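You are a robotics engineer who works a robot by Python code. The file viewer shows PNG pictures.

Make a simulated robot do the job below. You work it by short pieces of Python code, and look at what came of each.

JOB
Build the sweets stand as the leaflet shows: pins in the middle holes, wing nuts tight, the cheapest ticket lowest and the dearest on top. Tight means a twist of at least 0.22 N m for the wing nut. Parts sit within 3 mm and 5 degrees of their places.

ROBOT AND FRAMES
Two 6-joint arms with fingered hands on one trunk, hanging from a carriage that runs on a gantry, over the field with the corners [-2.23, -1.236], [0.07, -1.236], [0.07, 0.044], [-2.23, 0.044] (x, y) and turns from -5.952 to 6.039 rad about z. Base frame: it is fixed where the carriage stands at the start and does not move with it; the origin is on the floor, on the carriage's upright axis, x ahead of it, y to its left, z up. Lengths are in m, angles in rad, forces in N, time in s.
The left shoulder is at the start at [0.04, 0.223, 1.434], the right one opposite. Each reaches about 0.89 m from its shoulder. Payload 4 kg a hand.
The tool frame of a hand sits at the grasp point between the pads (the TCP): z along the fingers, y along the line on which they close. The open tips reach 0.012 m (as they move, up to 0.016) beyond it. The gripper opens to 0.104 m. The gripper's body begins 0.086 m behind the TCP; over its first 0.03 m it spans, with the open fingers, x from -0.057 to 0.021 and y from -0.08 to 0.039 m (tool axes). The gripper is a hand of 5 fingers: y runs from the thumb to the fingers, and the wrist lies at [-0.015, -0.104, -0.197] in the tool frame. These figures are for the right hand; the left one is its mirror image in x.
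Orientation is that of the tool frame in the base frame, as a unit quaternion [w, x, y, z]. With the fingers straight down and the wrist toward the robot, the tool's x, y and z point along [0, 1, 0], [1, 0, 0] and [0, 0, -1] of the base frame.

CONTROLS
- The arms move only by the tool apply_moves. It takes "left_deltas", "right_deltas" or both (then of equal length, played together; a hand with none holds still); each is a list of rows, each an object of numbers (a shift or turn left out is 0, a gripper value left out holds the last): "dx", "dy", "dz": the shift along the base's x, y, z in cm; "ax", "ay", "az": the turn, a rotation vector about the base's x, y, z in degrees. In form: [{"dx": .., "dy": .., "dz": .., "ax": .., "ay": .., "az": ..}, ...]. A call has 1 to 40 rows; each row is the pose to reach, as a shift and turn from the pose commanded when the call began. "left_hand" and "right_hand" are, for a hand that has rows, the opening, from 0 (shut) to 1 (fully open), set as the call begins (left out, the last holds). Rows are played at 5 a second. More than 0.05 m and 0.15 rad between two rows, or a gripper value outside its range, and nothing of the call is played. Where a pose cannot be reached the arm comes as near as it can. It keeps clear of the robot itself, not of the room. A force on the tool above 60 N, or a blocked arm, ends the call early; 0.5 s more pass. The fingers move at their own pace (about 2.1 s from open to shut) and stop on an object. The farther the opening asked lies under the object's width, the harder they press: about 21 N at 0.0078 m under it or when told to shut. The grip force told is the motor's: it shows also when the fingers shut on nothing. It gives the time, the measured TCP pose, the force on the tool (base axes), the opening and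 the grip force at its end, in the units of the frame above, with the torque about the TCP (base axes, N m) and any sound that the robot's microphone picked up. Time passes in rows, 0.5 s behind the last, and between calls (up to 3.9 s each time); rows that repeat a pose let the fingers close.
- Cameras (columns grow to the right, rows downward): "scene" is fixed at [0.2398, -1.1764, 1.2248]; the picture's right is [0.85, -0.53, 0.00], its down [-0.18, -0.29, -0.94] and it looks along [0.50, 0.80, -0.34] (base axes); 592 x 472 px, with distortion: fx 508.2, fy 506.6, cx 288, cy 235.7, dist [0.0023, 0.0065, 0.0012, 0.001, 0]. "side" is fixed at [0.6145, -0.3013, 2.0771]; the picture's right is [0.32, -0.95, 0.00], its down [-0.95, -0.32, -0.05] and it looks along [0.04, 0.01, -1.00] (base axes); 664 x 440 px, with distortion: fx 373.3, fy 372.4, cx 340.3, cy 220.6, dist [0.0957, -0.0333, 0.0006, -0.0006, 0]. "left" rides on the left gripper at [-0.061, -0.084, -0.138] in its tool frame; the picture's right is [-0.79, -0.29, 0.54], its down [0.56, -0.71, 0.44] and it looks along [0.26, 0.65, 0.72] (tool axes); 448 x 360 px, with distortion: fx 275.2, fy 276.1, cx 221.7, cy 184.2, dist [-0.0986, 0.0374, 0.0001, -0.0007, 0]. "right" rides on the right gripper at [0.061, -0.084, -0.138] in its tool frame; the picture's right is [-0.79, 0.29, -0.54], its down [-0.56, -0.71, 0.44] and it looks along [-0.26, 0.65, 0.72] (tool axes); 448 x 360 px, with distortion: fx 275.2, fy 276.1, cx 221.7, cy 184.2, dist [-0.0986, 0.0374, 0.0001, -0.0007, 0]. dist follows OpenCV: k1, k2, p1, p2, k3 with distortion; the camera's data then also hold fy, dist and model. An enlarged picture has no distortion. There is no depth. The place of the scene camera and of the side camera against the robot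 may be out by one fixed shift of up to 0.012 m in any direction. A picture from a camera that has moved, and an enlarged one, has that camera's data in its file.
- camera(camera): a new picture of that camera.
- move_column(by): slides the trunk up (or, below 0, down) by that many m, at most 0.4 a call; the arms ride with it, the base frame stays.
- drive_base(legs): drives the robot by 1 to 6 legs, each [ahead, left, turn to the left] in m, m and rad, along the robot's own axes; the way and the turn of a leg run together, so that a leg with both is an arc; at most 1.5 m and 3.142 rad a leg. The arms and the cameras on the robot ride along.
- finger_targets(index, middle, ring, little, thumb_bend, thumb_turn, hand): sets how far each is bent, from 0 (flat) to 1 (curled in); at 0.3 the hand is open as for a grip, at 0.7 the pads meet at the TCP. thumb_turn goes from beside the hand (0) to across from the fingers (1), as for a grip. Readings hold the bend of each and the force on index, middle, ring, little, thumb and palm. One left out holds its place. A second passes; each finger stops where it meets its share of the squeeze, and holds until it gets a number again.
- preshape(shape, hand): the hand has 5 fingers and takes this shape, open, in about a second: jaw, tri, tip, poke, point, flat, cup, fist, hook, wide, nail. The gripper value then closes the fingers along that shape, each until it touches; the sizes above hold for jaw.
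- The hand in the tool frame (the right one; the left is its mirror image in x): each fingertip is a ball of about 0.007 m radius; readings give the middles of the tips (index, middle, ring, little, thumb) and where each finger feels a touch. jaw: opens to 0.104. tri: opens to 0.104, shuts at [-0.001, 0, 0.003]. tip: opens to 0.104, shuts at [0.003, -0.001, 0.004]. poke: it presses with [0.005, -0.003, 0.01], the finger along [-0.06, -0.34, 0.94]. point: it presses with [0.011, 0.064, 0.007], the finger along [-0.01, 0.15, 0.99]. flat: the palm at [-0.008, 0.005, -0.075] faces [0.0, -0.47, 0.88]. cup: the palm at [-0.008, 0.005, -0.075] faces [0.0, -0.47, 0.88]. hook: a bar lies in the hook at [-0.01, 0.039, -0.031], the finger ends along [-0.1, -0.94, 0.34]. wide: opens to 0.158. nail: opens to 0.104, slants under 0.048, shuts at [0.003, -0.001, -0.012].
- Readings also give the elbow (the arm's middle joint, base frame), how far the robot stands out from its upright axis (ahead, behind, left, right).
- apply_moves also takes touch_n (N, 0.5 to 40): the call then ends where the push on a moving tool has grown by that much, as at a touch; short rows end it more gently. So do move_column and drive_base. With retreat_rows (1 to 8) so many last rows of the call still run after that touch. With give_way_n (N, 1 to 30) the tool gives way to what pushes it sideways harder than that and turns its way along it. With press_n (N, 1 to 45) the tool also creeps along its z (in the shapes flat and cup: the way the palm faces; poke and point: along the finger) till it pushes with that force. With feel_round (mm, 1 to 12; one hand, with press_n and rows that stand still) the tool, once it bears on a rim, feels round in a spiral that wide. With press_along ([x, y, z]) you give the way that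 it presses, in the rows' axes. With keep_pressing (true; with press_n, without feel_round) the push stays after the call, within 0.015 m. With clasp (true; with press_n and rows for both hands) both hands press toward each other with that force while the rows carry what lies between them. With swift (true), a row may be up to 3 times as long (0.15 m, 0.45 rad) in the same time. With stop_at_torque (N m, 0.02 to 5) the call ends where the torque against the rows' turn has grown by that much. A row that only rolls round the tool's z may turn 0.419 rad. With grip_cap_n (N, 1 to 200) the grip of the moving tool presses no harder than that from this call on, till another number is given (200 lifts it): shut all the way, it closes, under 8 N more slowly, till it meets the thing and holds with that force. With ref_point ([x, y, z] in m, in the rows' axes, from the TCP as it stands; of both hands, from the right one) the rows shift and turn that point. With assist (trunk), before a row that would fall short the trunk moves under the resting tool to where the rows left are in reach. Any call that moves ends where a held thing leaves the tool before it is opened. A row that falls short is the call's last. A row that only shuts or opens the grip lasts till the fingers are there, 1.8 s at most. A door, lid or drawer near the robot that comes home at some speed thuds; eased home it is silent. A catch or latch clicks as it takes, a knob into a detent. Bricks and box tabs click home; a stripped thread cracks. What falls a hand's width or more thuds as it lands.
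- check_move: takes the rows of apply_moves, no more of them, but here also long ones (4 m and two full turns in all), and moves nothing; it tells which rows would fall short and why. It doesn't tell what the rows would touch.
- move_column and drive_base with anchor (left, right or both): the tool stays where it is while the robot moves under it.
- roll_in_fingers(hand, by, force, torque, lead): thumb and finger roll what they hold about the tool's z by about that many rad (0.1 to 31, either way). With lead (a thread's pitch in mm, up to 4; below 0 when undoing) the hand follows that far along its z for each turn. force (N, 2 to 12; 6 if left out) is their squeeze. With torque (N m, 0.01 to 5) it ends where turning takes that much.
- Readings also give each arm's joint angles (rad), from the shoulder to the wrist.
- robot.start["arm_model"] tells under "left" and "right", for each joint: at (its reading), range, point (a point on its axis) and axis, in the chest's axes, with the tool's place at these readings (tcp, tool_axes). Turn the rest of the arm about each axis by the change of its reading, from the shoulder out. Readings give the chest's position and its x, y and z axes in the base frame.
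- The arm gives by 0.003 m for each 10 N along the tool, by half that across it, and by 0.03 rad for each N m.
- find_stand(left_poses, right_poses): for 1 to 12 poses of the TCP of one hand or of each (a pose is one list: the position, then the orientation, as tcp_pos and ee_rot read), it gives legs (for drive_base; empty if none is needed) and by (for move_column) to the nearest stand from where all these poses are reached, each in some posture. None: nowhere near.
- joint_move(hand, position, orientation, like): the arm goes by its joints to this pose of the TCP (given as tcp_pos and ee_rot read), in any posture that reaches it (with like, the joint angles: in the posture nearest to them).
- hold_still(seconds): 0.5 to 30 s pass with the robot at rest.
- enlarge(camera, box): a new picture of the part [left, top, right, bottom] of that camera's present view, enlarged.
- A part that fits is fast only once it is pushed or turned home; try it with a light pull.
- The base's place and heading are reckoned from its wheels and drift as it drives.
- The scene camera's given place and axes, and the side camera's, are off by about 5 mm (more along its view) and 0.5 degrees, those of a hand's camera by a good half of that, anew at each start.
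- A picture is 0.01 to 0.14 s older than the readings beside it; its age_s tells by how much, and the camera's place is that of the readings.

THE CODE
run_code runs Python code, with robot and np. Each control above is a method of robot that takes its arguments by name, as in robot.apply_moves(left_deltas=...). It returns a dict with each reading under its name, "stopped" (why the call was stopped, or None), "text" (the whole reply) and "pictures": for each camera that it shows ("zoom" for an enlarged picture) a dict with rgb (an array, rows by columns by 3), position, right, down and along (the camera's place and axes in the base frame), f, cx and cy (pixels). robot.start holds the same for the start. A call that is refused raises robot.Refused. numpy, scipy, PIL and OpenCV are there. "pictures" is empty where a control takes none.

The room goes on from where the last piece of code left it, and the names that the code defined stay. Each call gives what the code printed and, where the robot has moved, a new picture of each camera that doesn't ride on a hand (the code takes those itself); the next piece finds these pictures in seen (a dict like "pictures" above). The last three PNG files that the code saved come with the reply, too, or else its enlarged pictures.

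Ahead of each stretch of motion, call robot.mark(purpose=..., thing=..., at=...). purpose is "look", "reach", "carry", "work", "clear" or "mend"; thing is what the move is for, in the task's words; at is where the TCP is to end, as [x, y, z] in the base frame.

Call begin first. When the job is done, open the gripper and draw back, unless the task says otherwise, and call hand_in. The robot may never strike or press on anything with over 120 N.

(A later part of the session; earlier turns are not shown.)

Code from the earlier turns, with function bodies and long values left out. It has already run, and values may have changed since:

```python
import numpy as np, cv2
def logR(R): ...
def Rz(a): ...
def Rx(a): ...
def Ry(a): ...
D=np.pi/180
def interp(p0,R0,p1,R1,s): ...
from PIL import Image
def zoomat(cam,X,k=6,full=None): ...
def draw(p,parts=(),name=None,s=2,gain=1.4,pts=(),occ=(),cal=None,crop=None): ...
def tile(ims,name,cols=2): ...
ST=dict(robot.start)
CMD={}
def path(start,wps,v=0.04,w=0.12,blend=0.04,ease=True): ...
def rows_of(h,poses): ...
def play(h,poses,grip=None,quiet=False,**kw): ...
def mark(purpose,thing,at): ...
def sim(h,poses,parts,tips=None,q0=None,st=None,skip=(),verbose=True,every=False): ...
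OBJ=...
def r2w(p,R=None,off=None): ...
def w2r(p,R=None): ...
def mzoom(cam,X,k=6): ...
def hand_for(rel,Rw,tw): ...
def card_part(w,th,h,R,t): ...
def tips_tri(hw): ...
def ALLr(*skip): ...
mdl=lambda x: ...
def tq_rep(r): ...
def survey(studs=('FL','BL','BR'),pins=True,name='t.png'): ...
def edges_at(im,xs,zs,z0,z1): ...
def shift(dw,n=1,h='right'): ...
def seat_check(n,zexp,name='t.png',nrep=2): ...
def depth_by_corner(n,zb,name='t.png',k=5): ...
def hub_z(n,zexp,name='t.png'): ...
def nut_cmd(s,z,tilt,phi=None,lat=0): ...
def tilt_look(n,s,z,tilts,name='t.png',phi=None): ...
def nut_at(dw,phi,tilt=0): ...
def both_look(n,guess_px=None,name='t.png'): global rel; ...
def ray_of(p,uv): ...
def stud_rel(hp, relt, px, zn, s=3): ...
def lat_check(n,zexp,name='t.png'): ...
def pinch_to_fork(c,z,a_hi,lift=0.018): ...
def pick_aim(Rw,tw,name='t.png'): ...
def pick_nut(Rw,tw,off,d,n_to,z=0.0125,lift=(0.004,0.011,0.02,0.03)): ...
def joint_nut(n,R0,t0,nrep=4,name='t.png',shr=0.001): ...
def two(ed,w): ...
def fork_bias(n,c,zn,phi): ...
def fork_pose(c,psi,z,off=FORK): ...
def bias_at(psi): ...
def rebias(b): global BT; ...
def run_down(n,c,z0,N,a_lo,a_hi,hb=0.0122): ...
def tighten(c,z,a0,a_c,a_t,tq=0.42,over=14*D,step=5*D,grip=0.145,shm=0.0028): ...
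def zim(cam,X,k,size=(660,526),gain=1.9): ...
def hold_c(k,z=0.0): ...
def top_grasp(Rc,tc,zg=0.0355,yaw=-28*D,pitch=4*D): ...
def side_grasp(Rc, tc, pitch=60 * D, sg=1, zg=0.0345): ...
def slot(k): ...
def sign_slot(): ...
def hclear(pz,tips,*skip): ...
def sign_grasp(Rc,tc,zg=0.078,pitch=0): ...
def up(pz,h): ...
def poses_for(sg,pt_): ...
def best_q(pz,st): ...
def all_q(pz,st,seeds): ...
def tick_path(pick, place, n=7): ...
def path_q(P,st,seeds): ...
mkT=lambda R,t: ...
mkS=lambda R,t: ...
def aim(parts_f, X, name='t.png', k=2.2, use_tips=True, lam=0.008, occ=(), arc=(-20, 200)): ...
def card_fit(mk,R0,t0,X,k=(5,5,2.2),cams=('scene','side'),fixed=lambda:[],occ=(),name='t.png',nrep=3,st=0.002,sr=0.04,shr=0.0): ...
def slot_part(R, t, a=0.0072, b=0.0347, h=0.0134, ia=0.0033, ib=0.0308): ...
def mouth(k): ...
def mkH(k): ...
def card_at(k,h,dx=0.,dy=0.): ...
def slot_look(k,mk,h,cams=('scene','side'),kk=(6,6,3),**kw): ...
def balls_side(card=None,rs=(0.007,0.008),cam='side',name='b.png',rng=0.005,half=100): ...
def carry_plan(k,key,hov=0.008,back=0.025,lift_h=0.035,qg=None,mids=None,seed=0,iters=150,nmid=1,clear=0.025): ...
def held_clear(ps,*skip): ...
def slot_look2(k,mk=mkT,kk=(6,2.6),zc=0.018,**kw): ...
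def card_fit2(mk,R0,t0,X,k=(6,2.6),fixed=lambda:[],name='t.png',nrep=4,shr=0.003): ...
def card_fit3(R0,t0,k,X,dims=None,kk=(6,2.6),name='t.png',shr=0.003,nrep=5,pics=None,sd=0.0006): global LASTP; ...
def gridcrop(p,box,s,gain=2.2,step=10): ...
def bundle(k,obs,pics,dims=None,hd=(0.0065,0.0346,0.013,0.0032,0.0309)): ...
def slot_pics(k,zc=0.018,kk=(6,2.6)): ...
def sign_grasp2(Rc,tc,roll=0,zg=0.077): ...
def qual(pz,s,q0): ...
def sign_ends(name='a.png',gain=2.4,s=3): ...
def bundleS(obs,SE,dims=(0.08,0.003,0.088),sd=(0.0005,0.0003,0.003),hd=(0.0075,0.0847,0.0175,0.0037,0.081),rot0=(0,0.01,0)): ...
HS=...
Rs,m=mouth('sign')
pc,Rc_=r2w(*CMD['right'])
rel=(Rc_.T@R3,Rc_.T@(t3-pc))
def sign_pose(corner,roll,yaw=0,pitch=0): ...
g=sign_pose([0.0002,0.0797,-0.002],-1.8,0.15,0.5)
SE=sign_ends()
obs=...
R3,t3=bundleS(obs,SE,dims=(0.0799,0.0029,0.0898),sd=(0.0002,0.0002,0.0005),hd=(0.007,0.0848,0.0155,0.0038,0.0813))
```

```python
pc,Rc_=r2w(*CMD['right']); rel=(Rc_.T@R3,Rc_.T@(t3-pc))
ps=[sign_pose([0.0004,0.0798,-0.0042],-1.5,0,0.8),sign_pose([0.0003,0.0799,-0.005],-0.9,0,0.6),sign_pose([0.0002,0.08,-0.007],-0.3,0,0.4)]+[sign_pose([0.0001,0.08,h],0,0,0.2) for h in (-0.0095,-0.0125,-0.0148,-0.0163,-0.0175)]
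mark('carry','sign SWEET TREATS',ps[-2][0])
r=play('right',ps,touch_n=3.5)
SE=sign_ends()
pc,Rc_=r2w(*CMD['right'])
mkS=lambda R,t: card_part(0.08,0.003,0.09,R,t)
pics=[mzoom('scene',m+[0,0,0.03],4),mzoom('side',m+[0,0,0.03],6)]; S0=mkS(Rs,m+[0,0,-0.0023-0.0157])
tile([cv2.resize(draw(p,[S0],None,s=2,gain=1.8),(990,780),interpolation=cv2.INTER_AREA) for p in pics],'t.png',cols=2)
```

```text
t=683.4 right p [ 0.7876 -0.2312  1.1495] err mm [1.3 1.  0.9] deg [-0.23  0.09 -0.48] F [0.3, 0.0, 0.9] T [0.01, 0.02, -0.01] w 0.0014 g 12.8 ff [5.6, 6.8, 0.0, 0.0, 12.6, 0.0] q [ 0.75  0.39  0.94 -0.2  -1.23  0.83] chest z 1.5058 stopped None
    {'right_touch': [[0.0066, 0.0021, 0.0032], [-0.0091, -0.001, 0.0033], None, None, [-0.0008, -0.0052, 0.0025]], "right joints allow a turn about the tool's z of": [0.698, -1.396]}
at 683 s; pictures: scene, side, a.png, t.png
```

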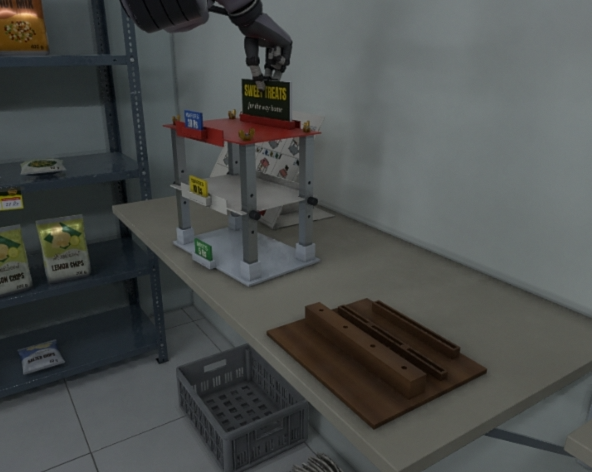

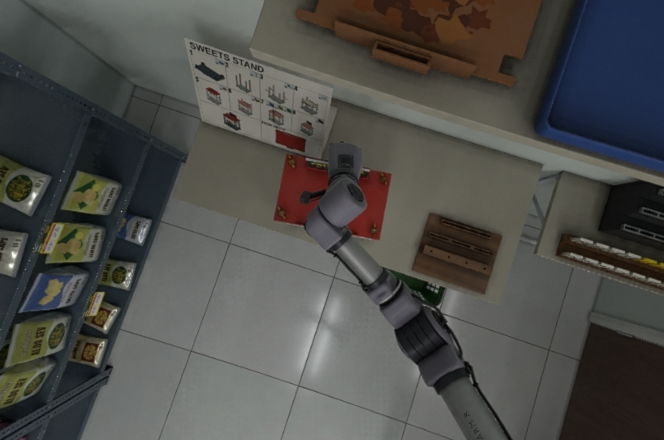

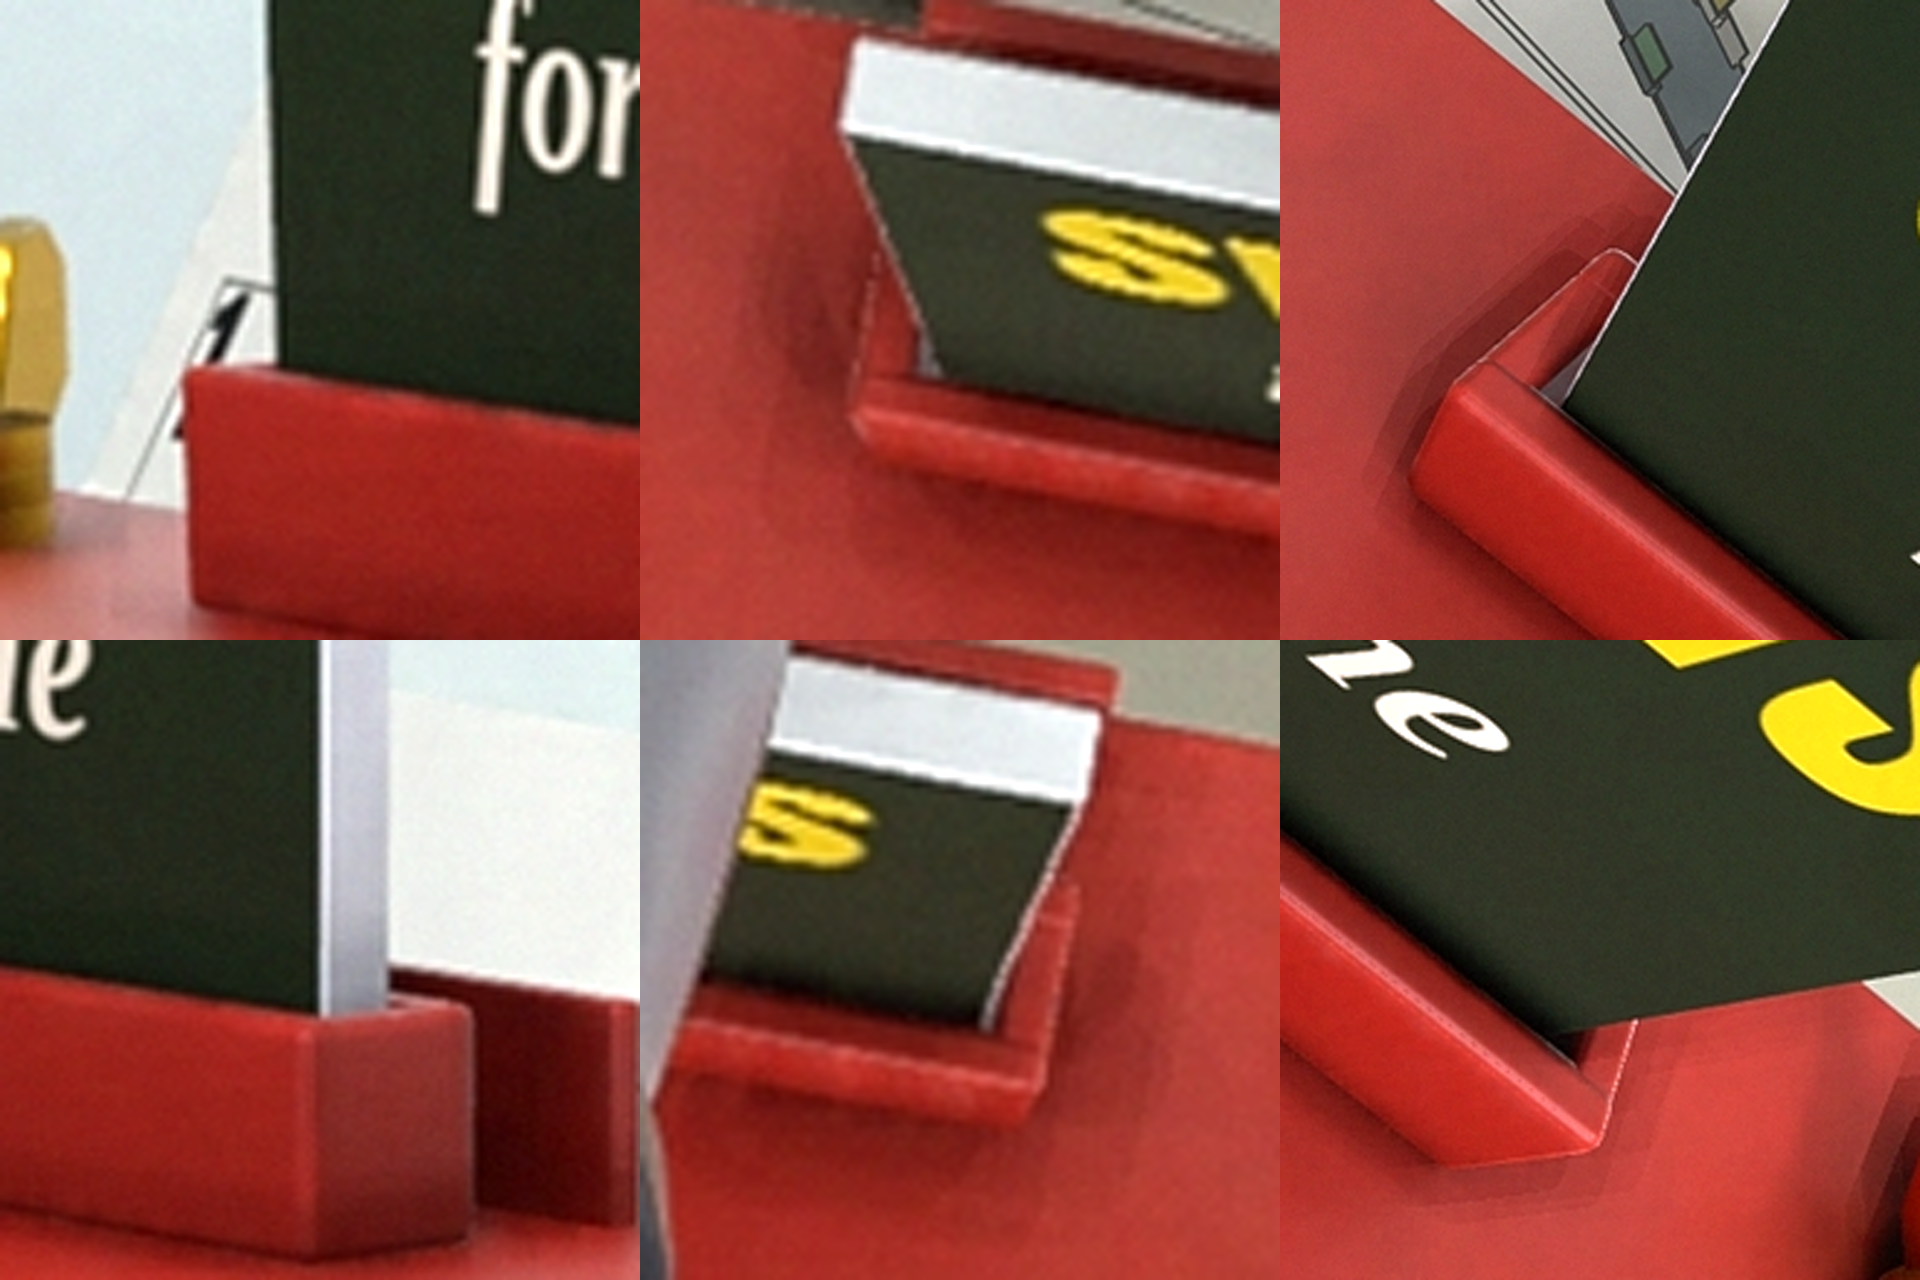

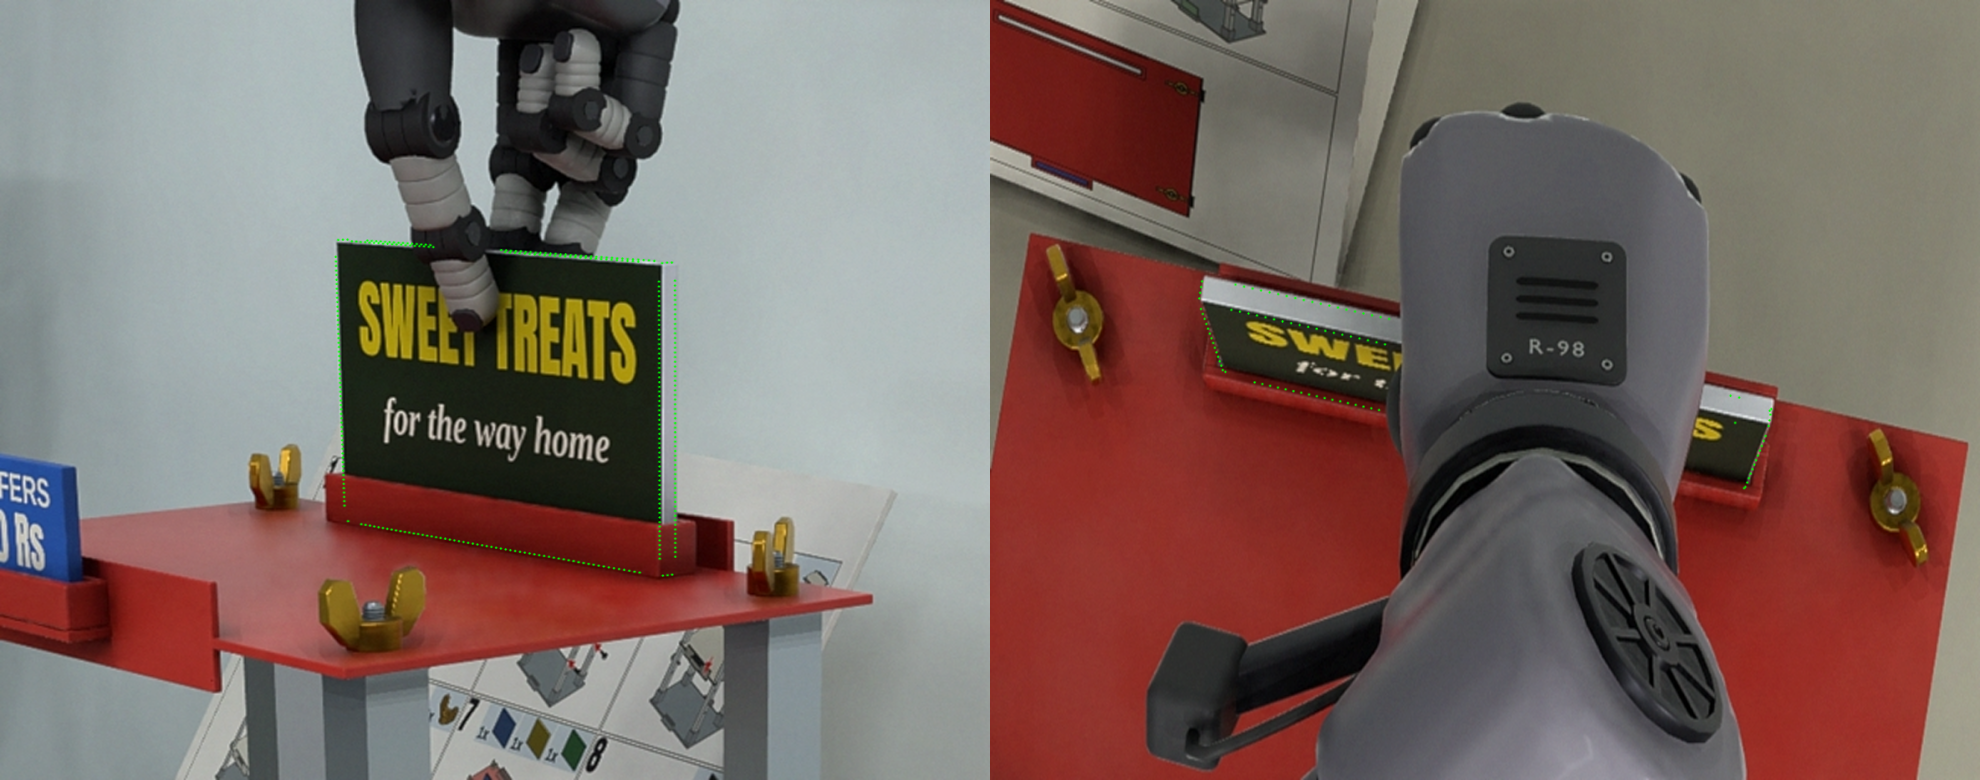

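```python
OBJ['sign']=S0
pc,Rc_=r2w(*CMD['right'])
out=[w2r(pc+[0,0,h],Rc_) for h in (0,0,0.001,0.008,0.022,0.042)]
for goal in ((0.56,-0.22,1.26),(0.52,-0.20,1.25),(0.55,-0.25,1.24)):
    G=w2r(np.array(goal),Rz(8*D)@Rc_)
    P=out+path(out[-1],[w2r(pc+[-0.025,0,0.075],Rc_),G],v=0.04,w=0.12,blend=0.04)
    s=sim('right',P[5:],ALLr(),tips_tri(0.059)); print(goal,len(P),hclear(r2w(*G),tips_tri(0.059)),robot.check_move(right_deltas=rows_of('right',P))['text'][:22])
```

```text
{'n': 9, 'err': np.float64(0.0), 'margin': np.float64(0.25), 'sigma': np.float64(0.091), 'dq': np.float64(0.13), 'clear': (0, 0.0536, 'sign', 'tip'), 'q': array([ 0.64, -0.03,  1.65, -0.53, -1.75,  0.63])}
(0.56, -0.22, 1.26) 14 (0.1423, 'tB', 'tip') every row is in reach

{'n': 10, 'err': np.float64(0.0), 'margin': np.float64(0.26), 'sigma': np.float64(0.091), 'dq': np.float64(0.11), 'clear': (0, 0.0536, 'sign', 'tip'), 'q': array([ 0.64, -0.15,  1.59, -0.65, -1.71,  0.65])}
(0.52, -0.2, 1.25) 15 (0.1423, 'tB', 'tip') every row is in reach

{'n': 10, 'err': np.float64(0.0), 'margin': np.float64(0.24), 'sigma': np.float64(0.091), 'dq': np.float64(0.13), 'clear': (0, 0.0536, 'sign', 'tip'), 'q': array([ 0.54, -0.03,  1.77, -0.54, -1.76,  0.62])}
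(0.55, -0.25, 1.24) 15 (0.1202, 'tB', 'tip') every row is in reach
at 683 s; pictures: scene, side
```

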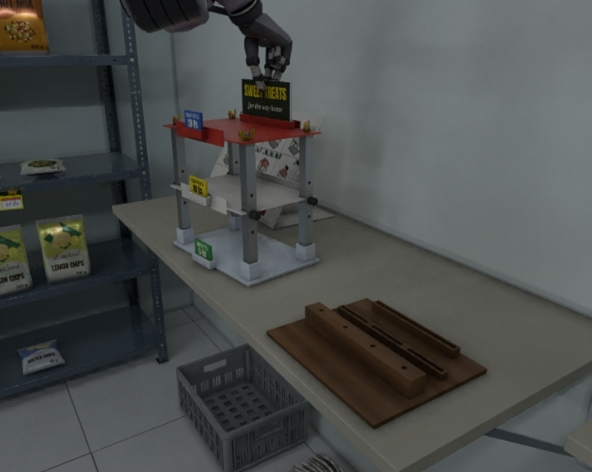

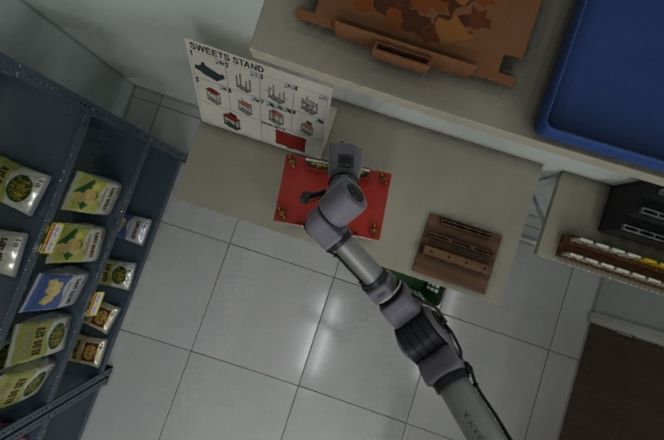

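```python
G=w2r(np.array((0.52,-0.20,1.25)),Rz(8*D)@Rc_)
P=out+path(out[-1],[w2r(pc+[-0.025,0,0.075],Rc_),G],v=0.04,w=0.12,blend=0.04)
mark('clear','sign SWEET TREATS',G[0])
r=play('right',P,grip=1.0,grip_cap_n=200)
print([l for l in r['text'].split('\n') if 'sound' in l.lower() or 'heard' in l.lower()])
pics=[mzoom('scene',np.array([0.72,-0.247,0.98]),2.0),mzoom('side',np.array([0.72,-0.247,1.05]),4)]
tile([cv2.resize(np.clip(p['rgb']*1.8,0,255).astype(np.uint8),(990,780),interpolation=cv2.INTER_CUBIC) for p in pics],'t.png',cols=2)
```

```text
t=688.9 right p [ 0.5166 -0.192   1.2516] err mm [-0.6  2.6  1.6] deg [ 0.25  0.07 -0.3 ] F [0.5, -0.1, 0.1] T [0.03, 0.0, -0.01] w 0.0975 g 0.0 ff [0.1, 0.0, 0.0, 0.1, 0.1, 0.1] q [ 0.65 -0.15  1.58 -0.65 -1.7   0.66] chest z 1.5057 stopped None
    {"right joints allow a turn about the tool's z of": [0.873, -2.269]}
[]
at 689 s; pictures: scene, side, t.png
```

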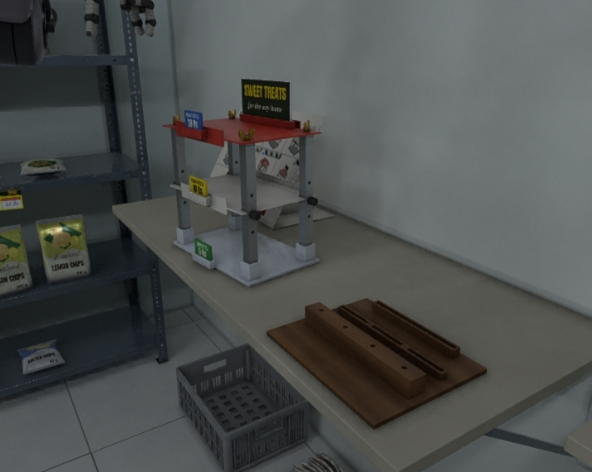

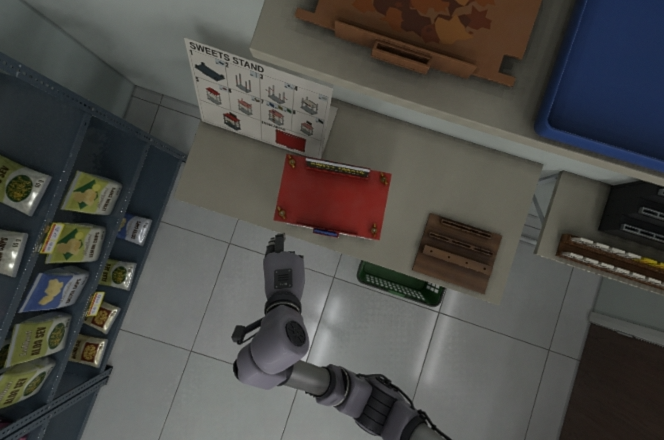

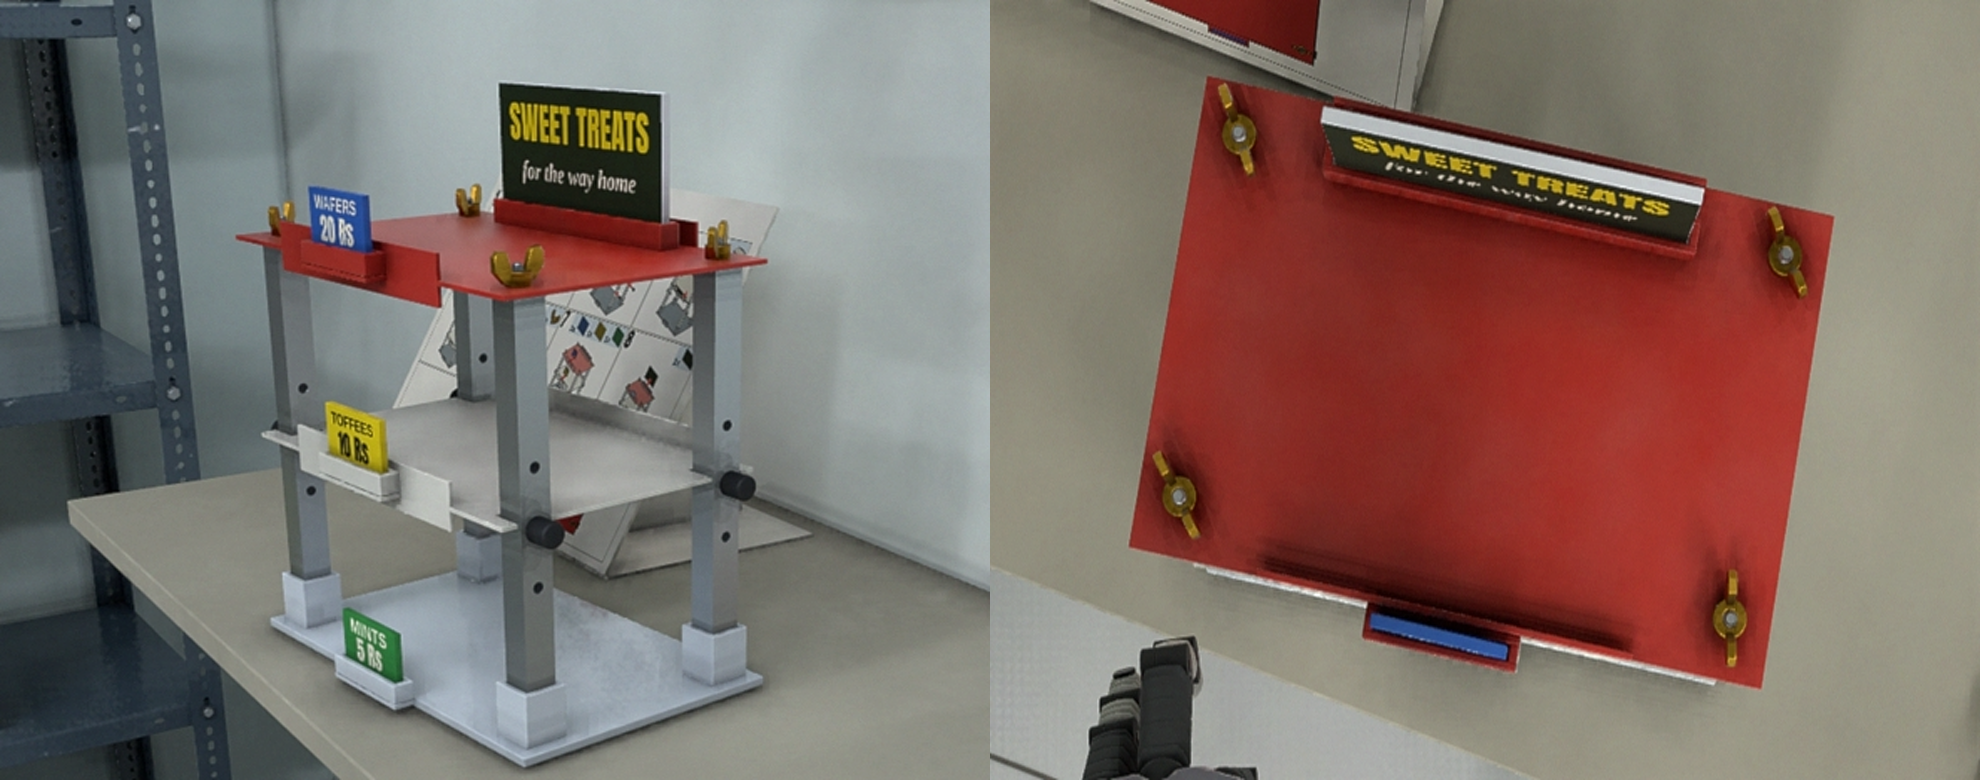

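```python
ims=[]
mkT2=lambda R,t: card_part(0.0299,0.0023,0.0439,R,t)
for k,key in (('red','tB'),('white','tY'),('base','tGr')):
    Rs,m=mouth(k); p=zoomat('scene',m+[0,0,0.012],6); C=mkT2(Rs,m+[0,0,-0.0126]); im=draw(p,[C,mkH(k)],None,s=3,gain=1.8); h,w=im.shape[:2]; ims.append(im[h//2-330:h//2+330,w//2-330:w//2+330])
Image.fromarray(np.hstack(ims)).save('a.png')
Rs,m=mouth('sign'); pics=[zoomat('scene',m+[0,0,0.03],5),zoomat('side',m+[0,0,0.03],6)]
tile([cv2.resize(draw(p,[S0],None,s=2,gain=1.8),(990,780),interpolation=cv2.INTER_AREA) for p in pics],'b.png',cols=2)
_=survey()
print({k:ST[k] for k in ('left_width','right_width','left_tcp_pos','right_tcp_pos')})
```

```text
shelf off (base frame) mm [-1.0587  0.0582] z 1.0672 rpy [ 0.45  0.26 -0.1 ]
base [0.09 0.44 0.01] [ 0.01 -0.01  0.05]
white shelf off (base frame) mm [0.0153 0.4576] z 0.9404 rpy [ 0.02  0.03 -0.06]
FL [ 0.634  -0.1322  1.0824] moved [-0.56 -0.99  0.15] off hole [ 0.31 -0.24  0.15]
BL [ 0.7725 -0.1142  1.0824] moved [-1.24 -1.    0.24] off hole [ 0.06 -0.69  0.24]
BR [ 0.806  -0.3619  1.0823] moved [-0.18  0.08  0.09] off hole [ 0.63 -0.59  0.09]
FR gap mm -0.32 x,z -0.07 -0.43
BR gap mm 1.12 x,z -0.03 -0.37
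{'left_width': 0.0351, 'right_width': 0.0975, 'left_tcp_pos': [-0.0977, -0.2168, 1.1625], 'right_tcp_pos': [0.5166, -0.192, 1.2516]}
at 699 s; pictures: a.png, b.png, t.png
```

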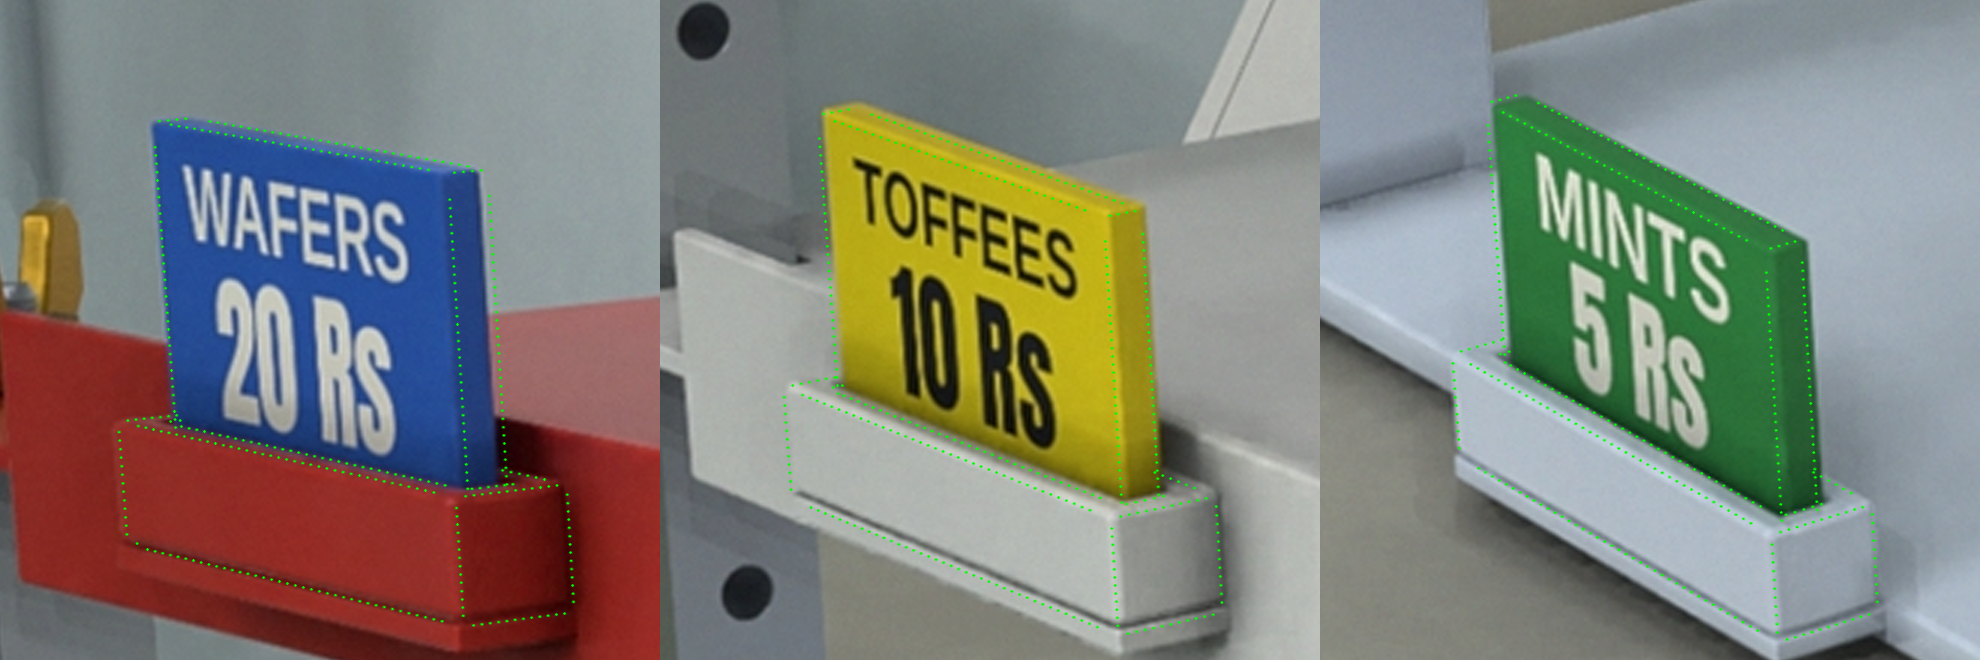

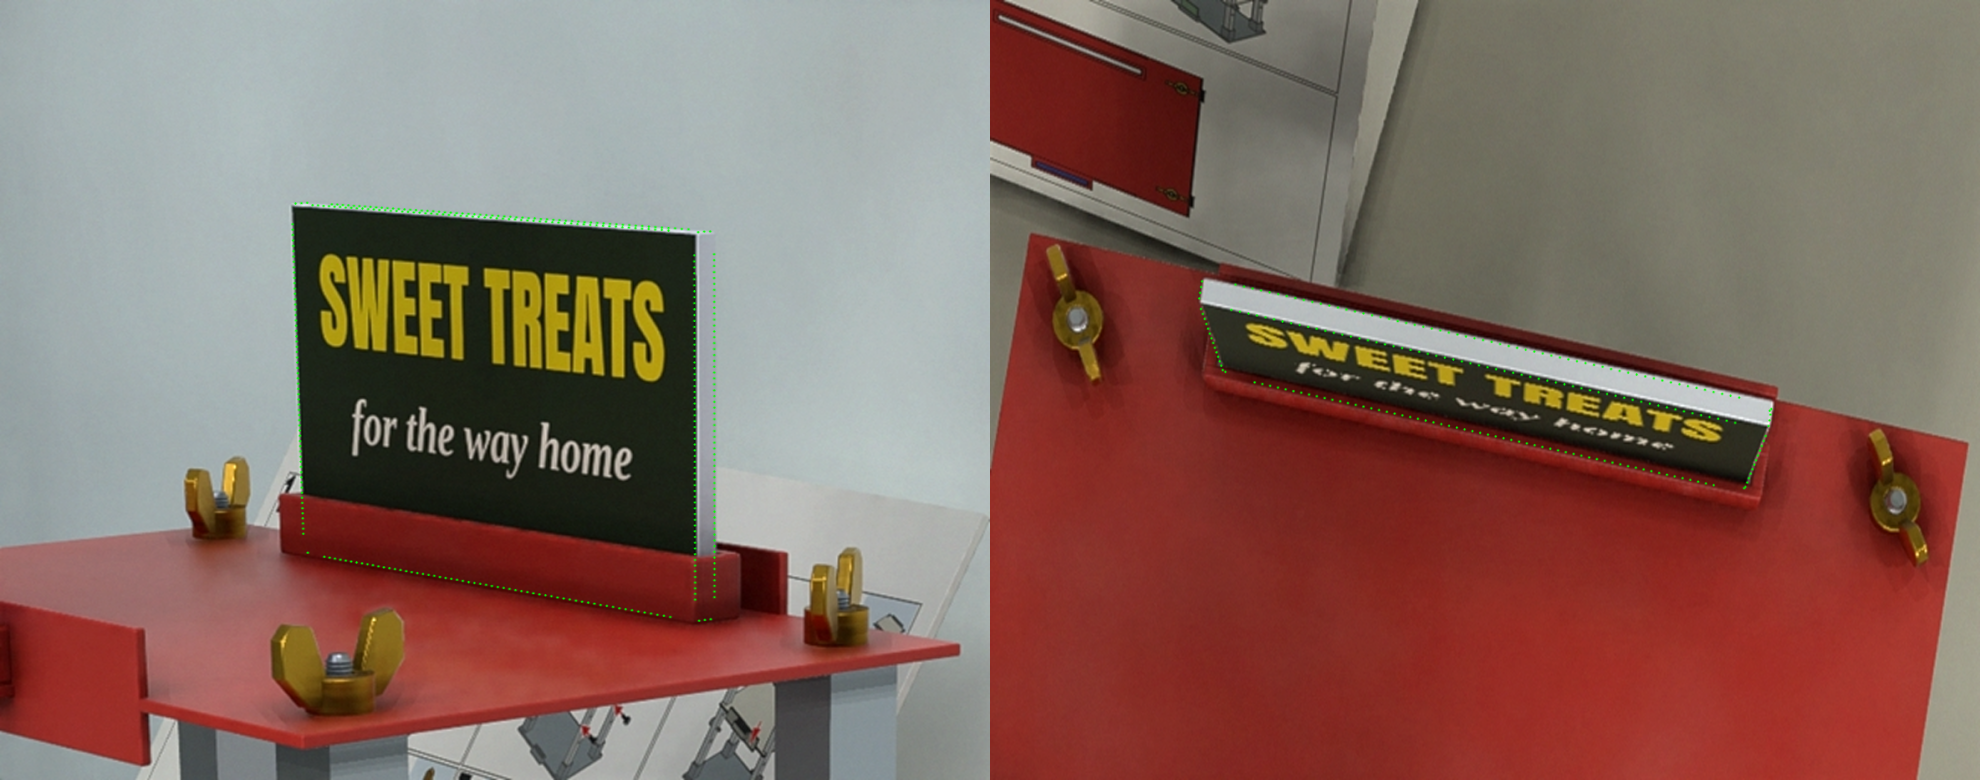

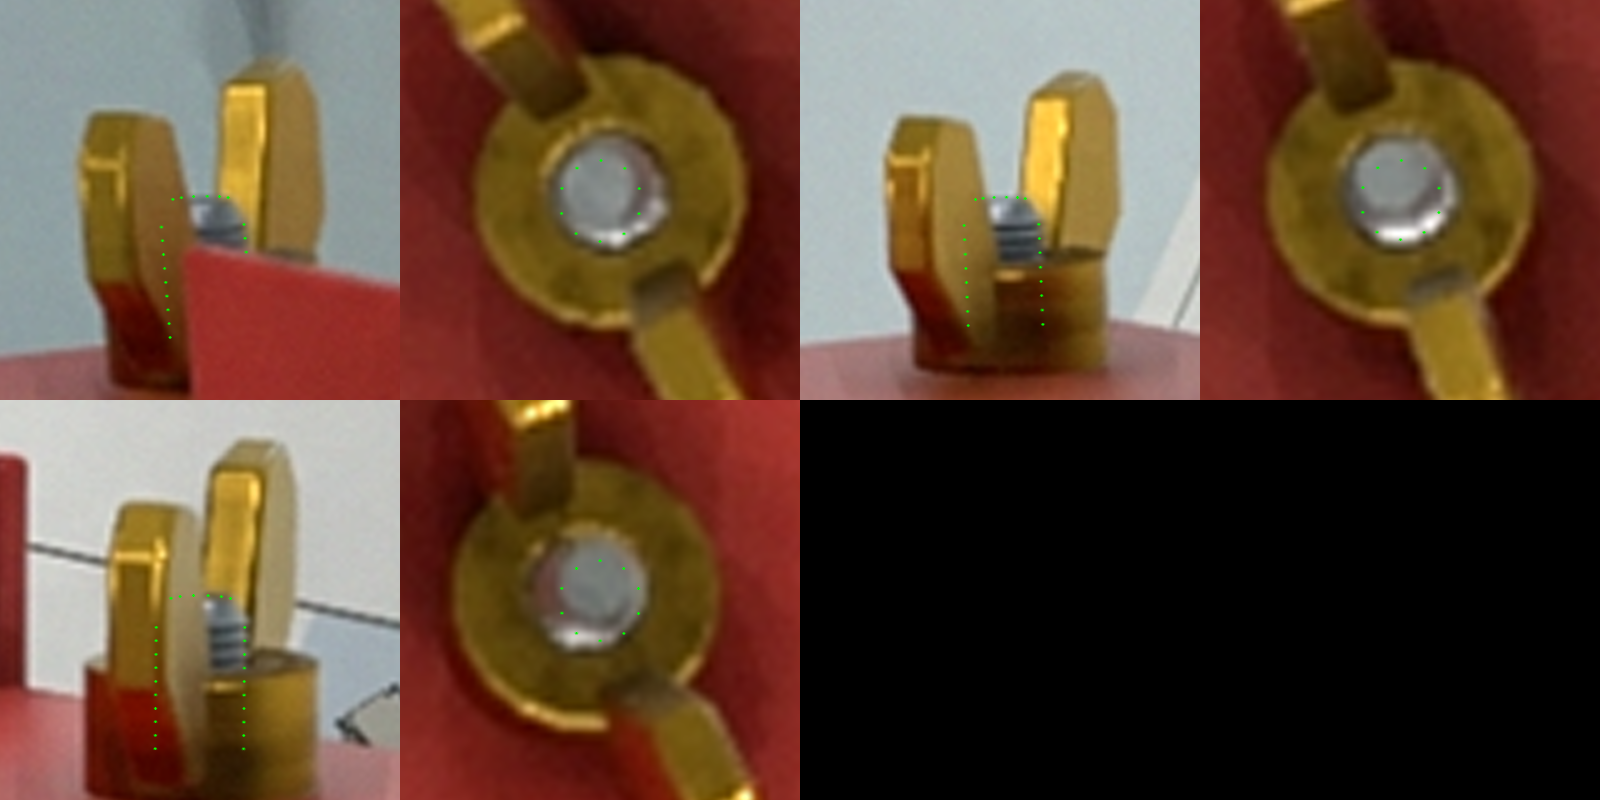

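Request:
hand_in()

```text
Handed in.
```

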